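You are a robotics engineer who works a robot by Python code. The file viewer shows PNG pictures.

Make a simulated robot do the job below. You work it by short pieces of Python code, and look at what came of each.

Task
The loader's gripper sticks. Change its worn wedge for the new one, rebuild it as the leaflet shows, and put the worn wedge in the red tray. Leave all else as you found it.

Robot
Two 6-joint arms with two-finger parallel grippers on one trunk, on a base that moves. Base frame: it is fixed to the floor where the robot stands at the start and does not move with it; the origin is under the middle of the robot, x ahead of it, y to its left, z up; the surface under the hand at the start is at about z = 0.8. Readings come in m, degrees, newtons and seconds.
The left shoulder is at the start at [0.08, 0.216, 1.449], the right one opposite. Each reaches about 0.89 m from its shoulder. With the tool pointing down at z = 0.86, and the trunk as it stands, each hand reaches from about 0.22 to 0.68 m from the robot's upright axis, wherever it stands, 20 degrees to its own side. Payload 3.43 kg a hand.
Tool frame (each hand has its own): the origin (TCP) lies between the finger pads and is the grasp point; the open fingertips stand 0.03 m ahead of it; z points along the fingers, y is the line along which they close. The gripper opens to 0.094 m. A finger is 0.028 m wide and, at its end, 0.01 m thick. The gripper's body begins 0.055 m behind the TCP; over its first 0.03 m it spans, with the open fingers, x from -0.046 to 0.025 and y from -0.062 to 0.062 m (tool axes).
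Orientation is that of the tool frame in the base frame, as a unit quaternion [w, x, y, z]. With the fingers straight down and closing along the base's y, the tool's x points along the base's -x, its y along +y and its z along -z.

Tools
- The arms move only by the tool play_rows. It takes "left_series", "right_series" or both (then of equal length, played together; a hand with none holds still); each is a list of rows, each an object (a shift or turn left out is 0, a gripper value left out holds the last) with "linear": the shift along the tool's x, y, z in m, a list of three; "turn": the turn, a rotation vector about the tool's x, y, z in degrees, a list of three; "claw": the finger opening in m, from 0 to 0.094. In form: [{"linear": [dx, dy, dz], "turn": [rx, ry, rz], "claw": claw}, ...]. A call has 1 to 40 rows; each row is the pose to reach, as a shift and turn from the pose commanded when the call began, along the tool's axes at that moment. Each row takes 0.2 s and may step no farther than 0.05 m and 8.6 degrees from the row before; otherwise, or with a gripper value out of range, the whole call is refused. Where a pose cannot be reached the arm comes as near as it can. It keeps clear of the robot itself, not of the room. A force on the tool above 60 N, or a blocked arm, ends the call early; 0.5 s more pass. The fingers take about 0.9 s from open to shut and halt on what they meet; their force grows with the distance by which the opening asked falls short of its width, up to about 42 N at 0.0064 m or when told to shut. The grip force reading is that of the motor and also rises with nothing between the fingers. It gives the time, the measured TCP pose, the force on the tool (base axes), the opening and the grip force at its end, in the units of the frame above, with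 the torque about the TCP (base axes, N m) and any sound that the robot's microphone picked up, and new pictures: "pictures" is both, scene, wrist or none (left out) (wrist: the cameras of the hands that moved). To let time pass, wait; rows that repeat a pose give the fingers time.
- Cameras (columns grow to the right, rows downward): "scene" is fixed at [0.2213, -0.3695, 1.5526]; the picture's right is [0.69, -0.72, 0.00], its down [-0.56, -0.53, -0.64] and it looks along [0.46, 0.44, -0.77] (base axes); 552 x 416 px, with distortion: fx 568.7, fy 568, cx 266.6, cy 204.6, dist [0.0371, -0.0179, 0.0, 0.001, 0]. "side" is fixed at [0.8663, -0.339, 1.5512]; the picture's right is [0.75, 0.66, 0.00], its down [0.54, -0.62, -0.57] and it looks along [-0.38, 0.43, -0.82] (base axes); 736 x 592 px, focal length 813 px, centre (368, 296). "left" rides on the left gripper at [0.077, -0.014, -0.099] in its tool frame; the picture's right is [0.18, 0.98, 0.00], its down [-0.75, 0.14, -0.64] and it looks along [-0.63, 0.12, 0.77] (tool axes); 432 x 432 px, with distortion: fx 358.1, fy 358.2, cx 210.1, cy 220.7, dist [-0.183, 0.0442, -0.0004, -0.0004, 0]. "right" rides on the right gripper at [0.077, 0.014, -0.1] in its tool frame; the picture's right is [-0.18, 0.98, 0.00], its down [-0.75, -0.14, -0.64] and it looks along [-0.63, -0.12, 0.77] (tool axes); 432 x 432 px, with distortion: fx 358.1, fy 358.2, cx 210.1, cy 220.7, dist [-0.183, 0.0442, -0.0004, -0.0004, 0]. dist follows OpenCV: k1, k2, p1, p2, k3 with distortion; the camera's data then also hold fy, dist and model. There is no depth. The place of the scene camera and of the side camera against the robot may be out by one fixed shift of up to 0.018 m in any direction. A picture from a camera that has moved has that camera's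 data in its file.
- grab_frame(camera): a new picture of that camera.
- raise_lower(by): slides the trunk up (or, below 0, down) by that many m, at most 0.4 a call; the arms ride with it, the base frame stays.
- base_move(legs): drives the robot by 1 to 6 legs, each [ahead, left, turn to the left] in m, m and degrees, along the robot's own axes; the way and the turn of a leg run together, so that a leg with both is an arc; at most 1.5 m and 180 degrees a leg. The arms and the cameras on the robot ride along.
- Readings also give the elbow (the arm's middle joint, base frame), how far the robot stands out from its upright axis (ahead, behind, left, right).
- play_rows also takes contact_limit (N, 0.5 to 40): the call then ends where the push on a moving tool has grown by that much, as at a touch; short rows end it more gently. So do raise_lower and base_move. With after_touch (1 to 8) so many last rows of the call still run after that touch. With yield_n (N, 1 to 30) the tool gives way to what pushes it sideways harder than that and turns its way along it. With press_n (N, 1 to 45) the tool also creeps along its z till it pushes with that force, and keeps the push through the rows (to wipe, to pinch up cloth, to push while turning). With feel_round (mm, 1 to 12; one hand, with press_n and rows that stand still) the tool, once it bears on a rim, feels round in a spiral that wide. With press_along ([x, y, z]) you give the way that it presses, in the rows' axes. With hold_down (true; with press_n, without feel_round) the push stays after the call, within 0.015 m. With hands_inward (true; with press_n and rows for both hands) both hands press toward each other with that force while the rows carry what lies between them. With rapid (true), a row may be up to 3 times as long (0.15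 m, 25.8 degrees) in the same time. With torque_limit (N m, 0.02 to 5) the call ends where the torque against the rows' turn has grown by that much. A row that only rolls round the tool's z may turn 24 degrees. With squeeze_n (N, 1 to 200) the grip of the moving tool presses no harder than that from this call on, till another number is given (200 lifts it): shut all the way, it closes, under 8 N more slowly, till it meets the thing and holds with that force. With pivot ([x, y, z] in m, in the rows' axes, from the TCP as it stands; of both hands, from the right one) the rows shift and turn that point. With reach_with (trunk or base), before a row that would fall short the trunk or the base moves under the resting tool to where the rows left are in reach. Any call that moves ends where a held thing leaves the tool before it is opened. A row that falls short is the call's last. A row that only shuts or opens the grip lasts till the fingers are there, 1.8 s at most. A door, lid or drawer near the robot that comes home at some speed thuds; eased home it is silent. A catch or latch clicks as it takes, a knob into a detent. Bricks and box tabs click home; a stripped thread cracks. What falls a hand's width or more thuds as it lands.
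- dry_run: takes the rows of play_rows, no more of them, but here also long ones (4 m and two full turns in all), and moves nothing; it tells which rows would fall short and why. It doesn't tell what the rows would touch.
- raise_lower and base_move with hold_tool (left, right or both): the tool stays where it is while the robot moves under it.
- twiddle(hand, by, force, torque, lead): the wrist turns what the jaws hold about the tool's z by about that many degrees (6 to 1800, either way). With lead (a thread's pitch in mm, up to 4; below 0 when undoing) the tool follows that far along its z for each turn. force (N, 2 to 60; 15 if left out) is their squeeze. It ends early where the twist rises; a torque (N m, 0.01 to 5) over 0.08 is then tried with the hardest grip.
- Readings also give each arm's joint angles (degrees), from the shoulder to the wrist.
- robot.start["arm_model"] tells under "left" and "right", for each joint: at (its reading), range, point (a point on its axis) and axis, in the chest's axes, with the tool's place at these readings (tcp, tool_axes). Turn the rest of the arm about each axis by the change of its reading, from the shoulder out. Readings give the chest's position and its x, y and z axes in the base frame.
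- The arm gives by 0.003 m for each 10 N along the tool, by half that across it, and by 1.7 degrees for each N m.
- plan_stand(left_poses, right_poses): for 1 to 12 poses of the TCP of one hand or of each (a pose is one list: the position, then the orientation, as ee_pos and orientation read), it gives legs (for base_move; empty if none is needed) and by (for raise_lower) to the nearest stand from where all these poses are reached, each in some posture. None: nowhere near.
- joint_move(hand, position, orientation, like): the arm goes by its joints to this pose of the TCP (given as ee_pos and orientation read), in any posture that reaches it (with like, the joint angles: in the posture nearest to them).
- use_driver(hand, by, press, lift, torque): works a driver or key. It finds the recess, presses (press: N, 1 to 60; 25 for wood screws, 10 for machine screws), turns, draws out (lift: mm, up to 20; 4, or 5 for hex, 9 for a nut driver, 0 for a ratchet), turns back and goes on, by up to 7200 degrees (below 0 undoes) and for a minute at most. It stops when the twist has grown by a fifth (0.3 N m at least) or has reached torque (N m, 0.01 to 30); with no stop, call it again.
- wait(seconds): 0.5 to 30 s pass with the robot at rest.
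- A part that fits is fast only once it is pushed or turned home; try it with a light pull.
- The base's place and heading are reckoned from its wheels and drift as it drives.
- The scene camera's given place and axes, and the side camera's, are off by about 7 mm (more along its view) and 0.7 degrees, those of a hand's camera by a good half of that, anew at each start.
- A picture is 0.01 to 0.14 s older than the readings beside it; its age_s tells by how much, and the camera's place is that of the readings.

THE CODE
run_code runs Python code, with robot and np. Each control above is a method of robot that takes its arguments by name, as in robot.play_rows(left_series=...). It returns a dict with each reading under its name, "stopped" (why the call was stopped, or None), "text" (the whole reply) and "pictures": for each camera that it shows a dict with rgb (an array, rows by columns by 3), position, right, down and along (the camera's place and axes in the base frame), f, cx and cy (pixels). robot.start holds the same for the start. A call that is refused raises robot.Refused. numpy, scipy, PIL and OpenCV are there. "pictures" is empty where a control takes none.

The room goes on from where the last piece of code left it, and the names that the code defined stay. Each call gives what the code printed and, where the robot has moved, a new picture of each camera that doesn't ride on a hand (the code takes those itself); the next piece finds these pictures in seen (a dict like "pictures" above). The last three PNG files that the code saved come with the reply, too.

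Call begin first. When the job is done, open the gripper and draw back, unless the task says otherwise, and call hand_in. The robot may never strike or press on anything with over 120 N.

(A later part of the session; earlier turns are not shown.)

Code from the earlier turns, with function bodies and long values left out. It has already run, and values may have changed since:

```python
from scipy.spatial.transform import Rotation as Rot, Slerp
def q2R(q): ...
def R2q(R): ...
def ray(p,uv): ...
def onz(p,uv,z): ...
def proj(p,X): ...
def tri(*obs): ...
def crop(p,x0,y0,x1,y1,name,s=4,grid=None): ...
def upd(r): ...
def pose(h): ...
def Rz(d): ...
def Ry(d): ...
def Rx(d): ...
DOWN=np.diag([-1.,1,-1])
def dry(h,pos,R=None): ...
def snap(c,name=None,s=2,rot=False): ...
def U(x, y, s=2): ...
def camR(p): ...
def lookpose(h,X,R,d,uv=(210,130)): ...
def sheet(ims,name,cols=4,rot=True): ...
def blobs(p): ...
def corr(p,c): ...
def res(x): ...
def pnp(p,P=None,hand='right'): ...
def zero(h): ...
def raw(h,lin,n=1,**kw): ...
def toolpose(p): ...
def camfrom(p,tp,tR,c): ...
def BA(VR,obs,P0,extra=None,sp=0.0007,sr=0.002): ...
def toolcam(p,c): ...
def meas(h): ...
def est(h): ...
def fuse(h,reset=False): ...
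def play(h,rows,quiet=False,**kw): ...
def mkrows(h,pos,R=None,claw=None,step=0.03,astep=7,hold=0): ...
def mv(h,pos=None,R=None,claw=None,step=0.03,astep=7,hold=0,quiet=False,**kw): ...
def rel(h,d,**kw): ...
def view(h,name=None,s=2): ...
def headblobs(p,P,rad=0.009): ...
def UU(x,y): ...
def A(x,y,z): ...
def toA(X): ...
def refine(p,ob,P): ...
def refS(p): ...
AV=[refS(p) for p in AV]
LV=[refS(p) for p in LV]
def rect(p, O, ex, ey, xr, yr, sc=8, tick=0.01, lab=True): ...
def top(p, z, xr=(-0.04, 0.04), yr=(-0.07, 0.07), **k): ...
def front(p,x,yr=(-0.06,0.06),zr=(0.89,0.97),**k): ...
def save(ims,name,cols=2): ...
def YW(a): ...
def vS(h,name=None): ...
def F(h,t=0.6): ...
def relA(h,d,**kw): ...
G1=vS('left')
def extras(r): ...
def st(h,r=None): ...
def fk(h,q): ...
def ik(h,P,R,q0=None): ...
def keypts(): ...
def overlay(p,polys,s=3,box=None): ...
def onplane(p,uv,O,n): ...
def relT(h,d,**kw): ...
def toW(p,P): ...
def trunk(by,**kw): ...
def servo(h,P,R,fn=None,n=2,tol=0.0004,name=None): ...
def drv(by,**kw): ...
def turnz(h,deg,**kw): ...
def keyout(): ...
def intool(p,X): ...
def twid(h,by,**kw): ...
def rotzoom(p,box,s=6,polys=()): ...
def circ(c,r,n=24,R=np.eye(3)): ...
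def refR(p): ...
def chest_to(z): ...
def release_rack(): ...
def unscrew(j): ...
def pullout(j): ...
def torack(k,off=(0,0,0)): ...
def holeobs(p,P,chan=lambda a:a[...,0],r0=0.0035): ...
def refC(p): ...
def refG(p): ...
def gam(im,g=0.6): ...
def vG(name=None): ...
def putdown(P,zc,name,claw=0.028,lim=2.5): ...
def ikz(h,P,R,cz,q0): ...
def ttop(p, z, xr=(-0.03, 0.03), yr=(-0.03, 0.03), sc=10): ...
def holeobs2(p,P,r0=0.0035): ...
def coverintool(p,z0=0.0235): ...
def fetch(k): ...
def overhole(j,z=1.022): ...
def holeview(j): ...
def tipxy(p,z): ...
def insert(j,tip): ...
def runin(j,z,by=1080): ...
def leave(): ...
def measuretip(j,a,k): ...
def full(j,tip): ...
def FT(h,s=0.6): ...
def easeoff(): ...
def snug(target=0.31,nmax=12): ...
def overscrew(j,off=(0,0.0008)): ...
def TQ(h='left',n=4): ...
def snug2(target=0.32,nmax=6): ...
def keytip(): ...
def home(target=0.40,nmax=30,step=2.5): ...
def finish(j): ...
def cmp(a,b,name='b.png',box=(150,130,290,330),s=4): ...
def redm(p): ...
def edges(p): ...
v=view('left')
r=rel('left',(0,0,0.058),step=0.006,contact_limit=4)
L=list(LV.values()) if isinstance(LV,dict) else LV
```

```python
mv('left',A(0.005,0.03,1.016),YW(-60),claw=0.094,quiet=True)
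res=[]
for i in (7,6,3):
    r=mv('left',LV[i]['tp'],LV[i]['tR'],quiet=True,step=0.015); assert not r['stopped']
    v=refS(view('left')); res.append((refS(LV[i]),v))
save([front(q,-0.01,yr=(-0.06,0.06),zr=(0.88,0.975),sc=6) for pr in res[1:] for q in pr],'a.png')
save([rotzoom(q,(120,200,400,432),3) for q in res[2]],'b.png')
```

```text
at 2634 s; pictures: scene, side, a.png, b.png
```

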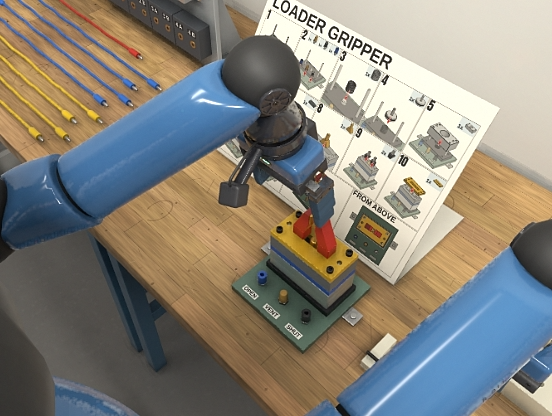

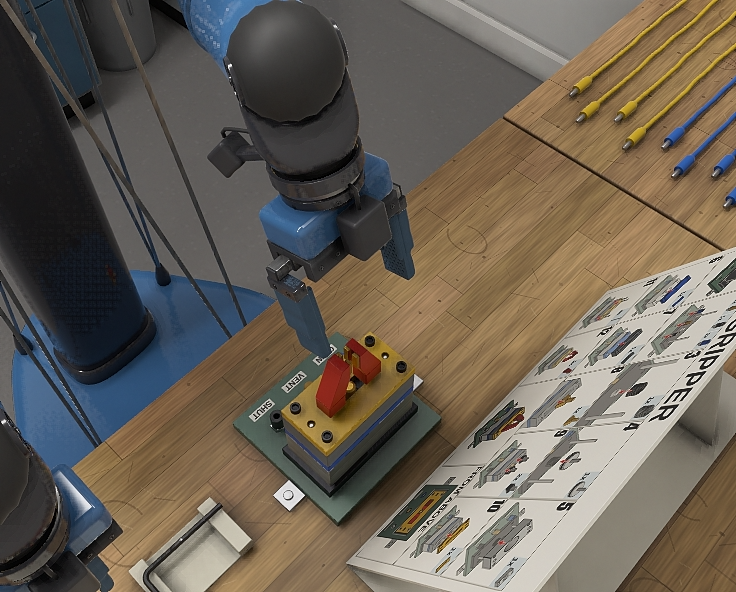

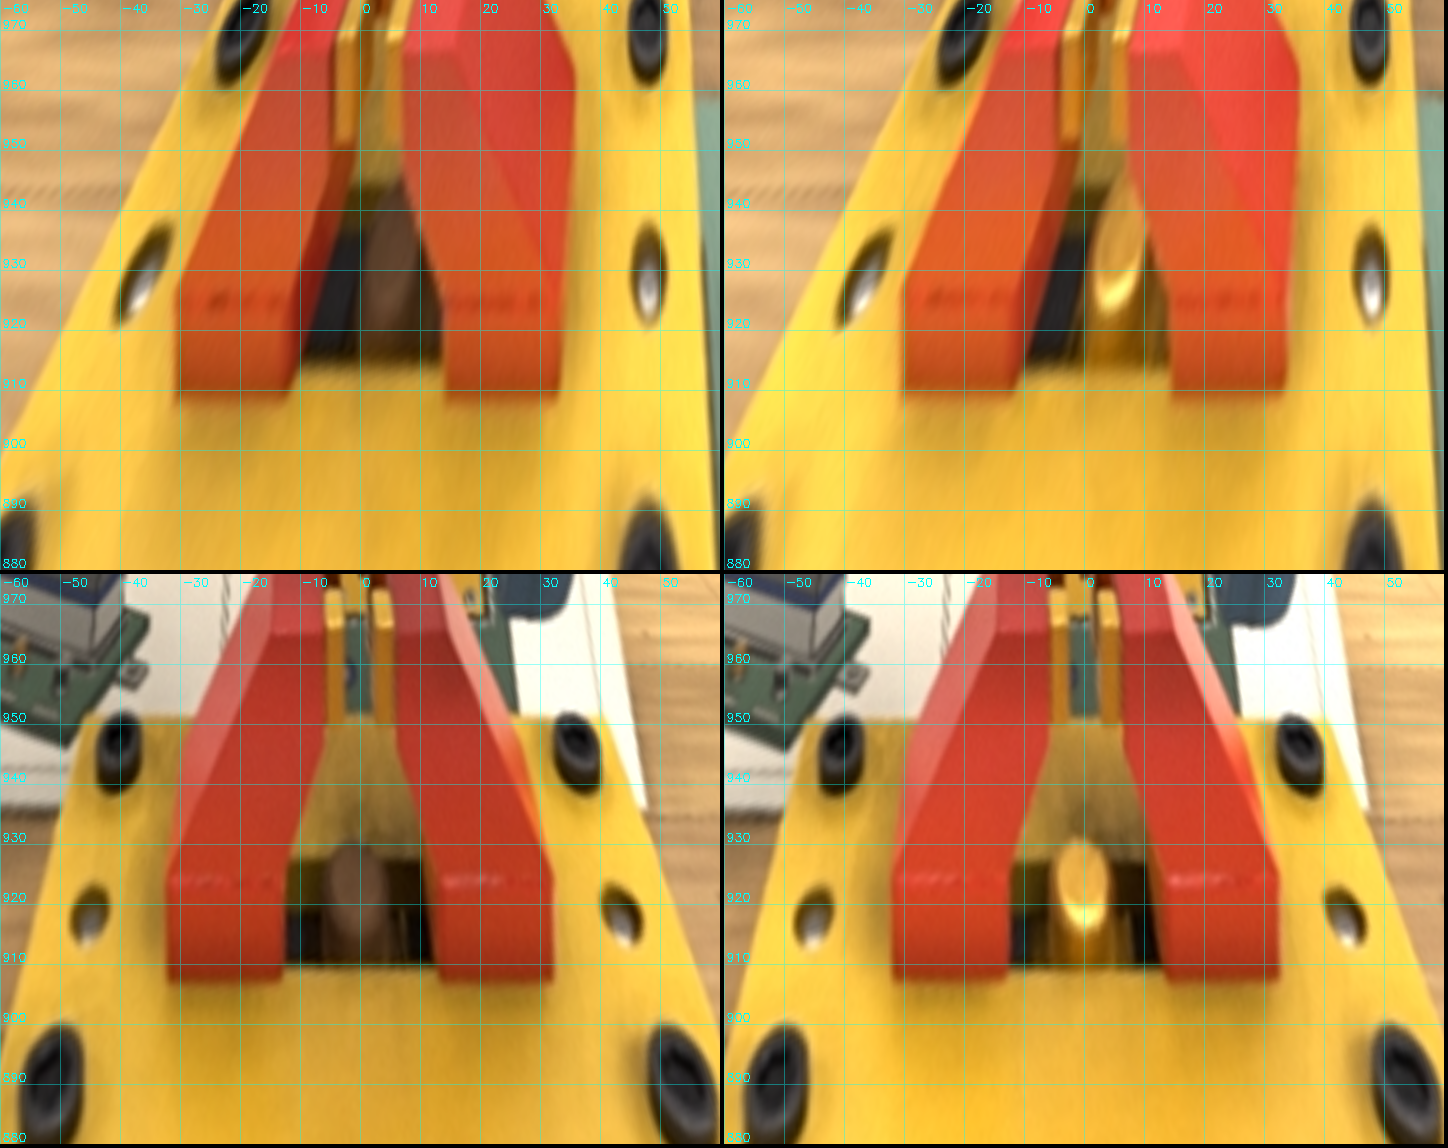

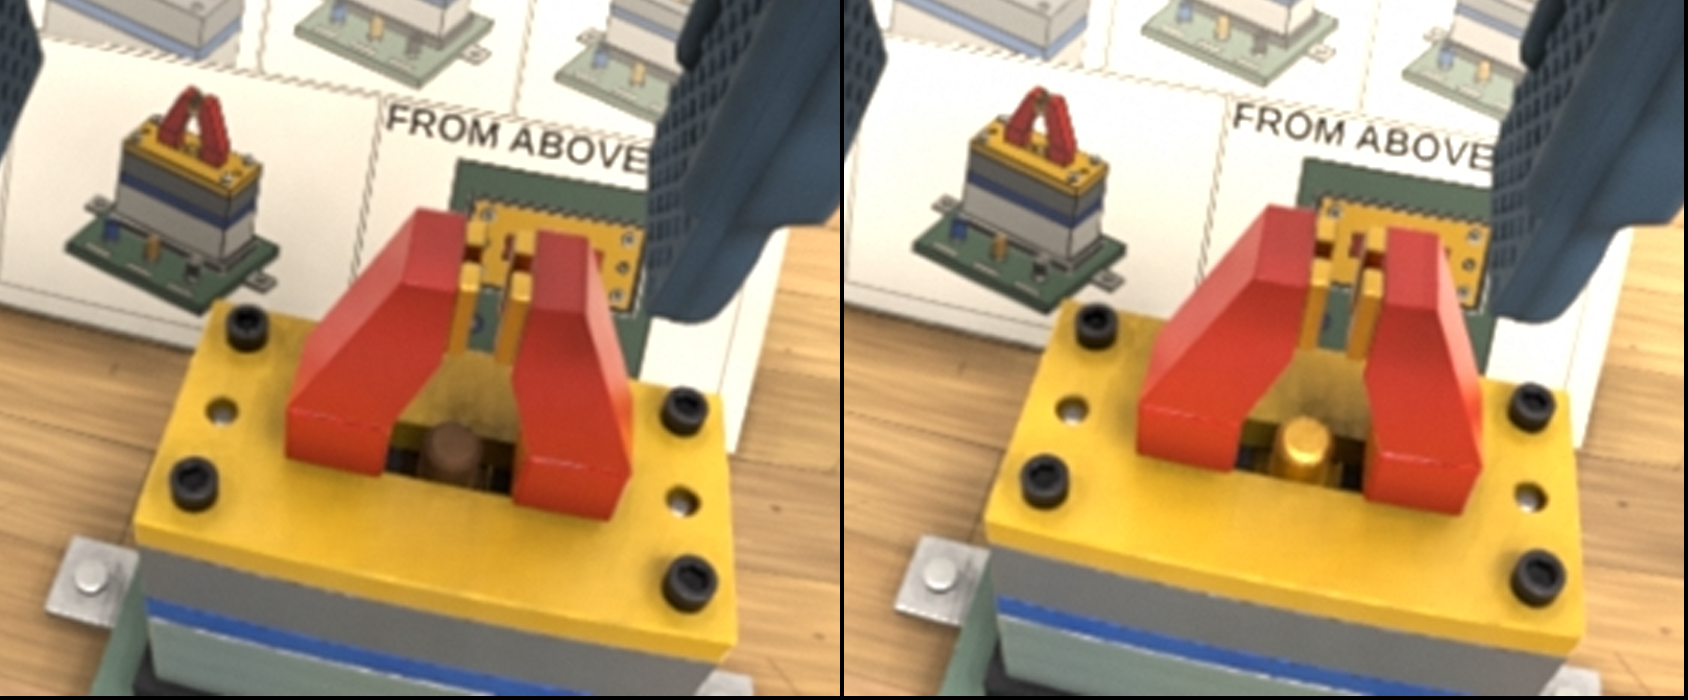

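```python
mv('left',[0.56,0.10,1.02],Ry(-15)@DOWN,quiet=True)
mv('left',[0.50,0.25,1.0],Ry(-15)@DOWN)
mv('right',[0.60,-0.36,0.96],Ry(-10)@DOWN,claw=0.094,quiet=True)
r=dry('right',[0.76,-0.36,1.0],Ry(-20)@DOWN)
if 'every row' in r['text']:
    mv('right',[0.76,-0.36,1.0],Ry(-20)@DOWN,step=0.02)
    v=view('right','a.png')
```

```text
left p [0.5007 0.2473 1.0037] est [0.5001 0.2497 1.0004] ypr [ -0.2 -15.2  -0.1] F [0.0, 0.3, -0.1] T [-0.01, -0.01, 0.02] w 0.094 gf 0.0 stop 
every row is in reach
right p [ 0.7596 -0.359   0.999 ] est [ 0.7599 -0.3599  0.9999] ypr [  0.2 -19.9  -0. ] F [0.5, 0.8, -0.2] T [0.0, 0.03, 0.0] w 0.0942 gf 0.1 stop
at 2641 s; pictures: scene, side, a.png
```

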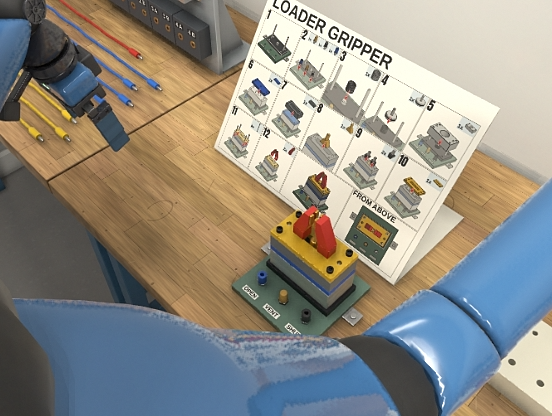

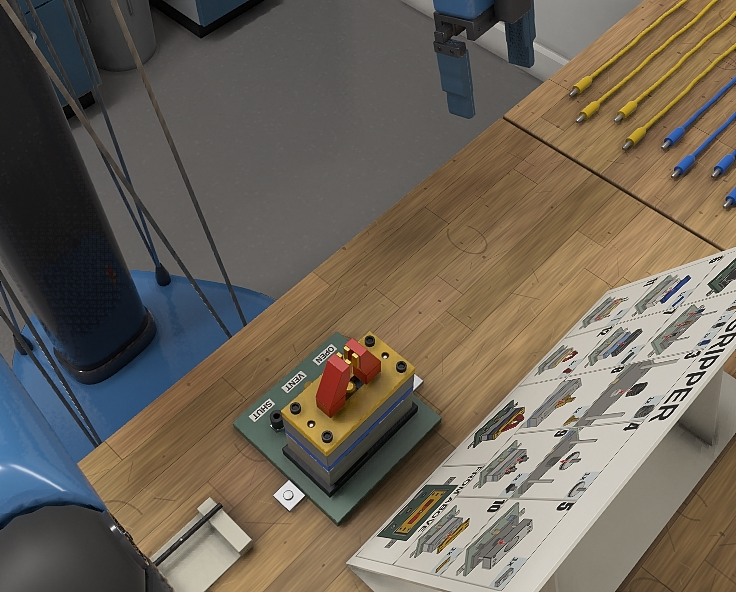

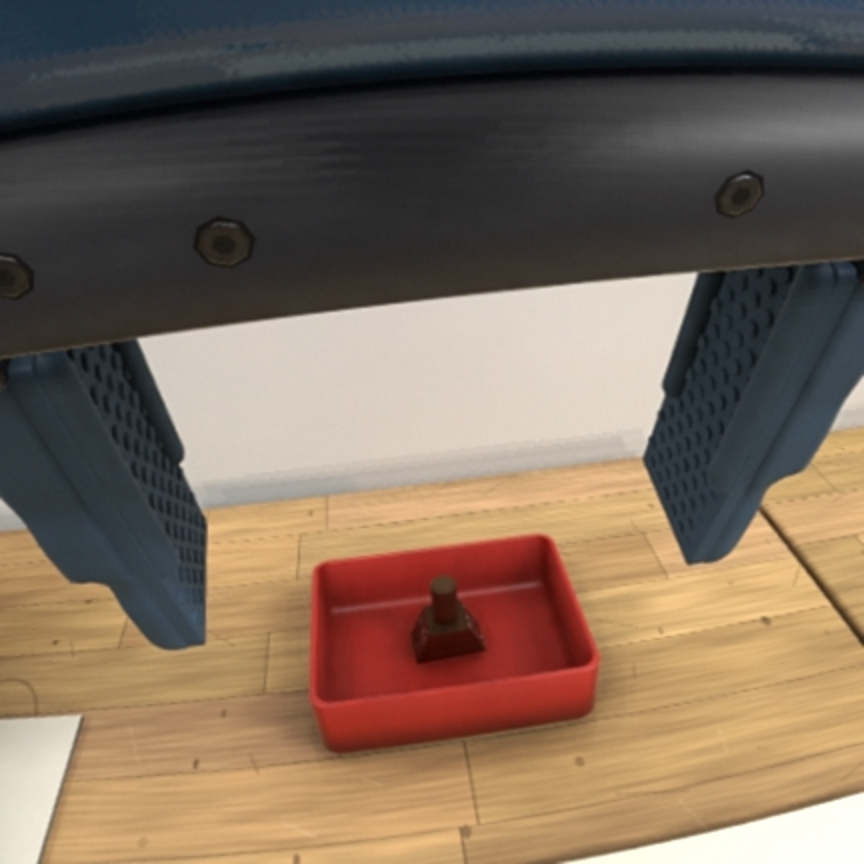

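```python
mv('right',[0.52,-0.38,1.0],Ry(-15)@DOWN,step=0.025)
sc=robot.grab_frame(camera='scene')['pictures']['scene']; sd=robot.grab_frame(camera='side')['pictures']['side']
s0=robot.start['pictures']
save([s0['scene']['rgb'],sc['rgb']],'a.png'); save([s0['side']['rgb'],sd['rgb']],'b.png')
v=view('right','c.png')
```

```text
right p [ 0.5202 -0.3795  1.0014] est [ 0.52   -0.3799  1.0002] ypr [  0.2 -15.3   0.2] F [-0.7, -0.2, -0.9] T [-0.01, -0.02, 0.02] w 0.0942 gf 0.1 stop
at 2644 s; pictures: scene, side, a.png, b.png, c.png
```

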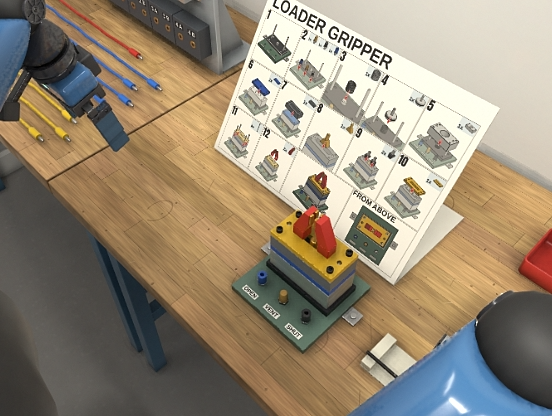

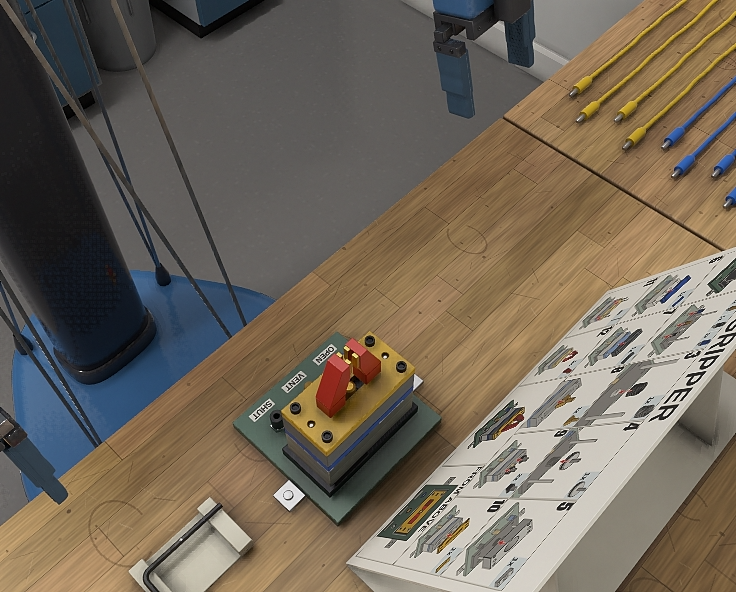

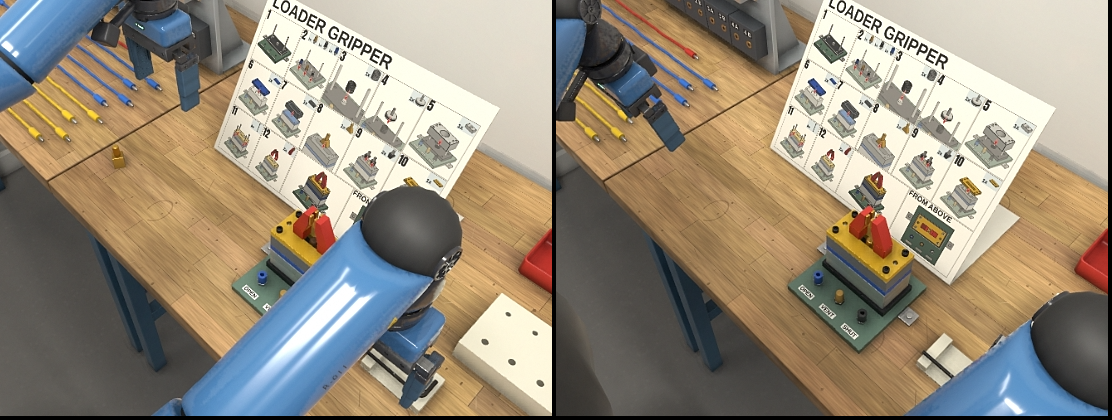

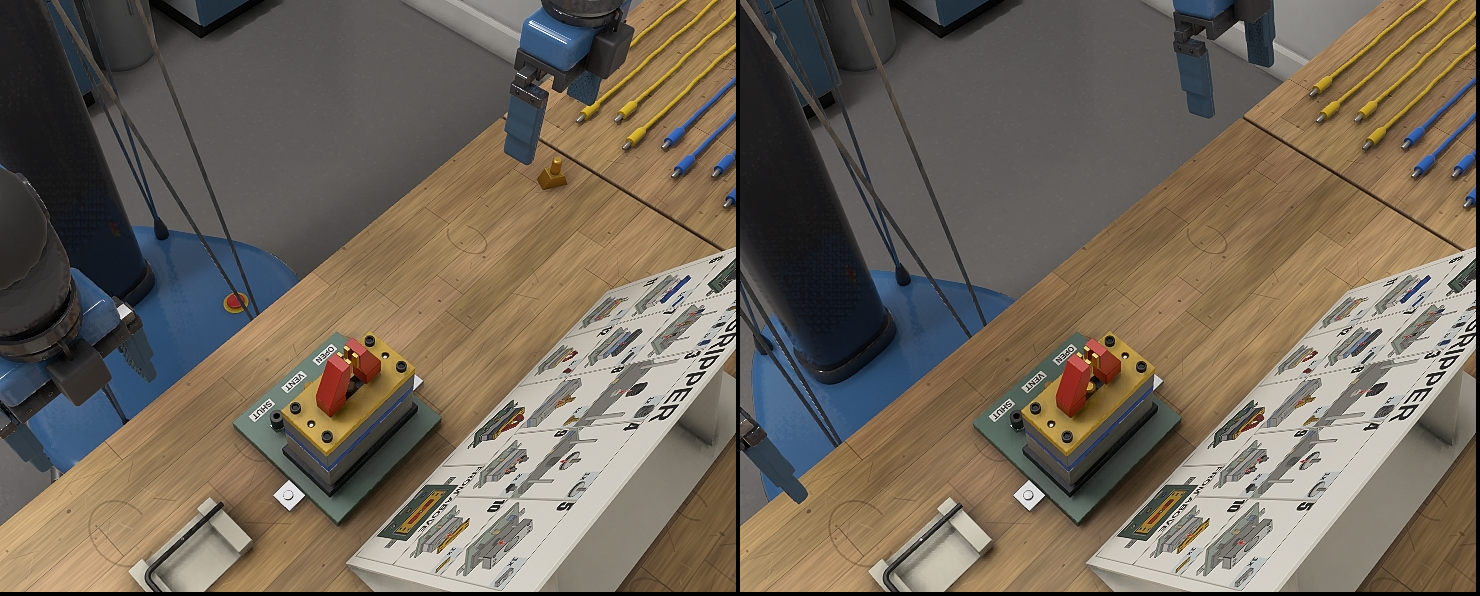

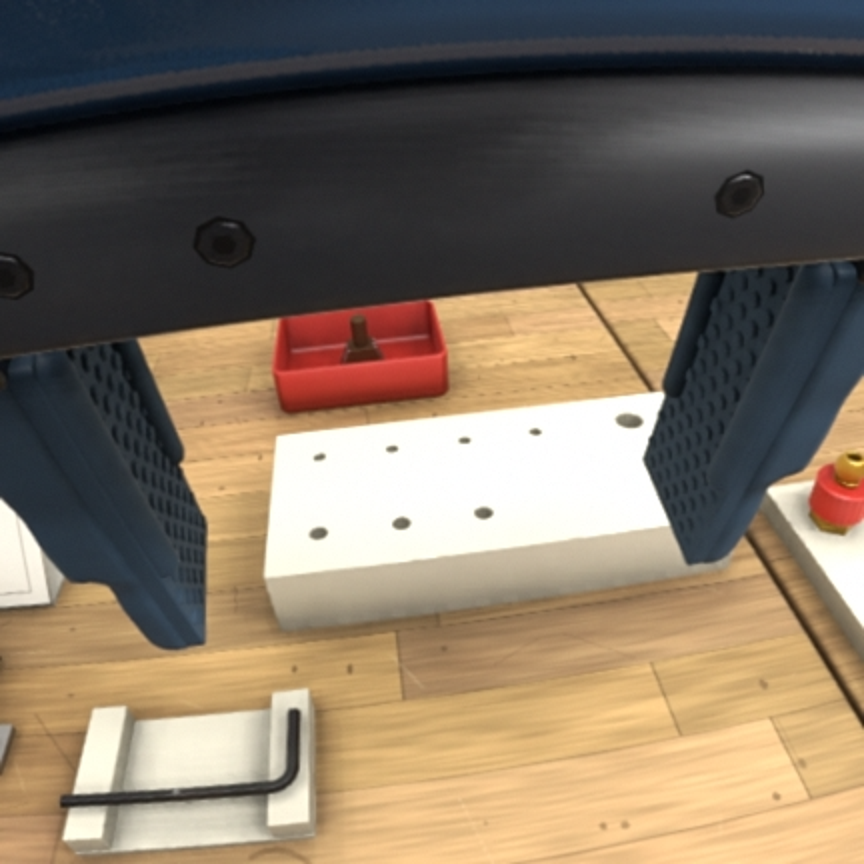

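Request:
hand_in()

```text
Handed in.
```

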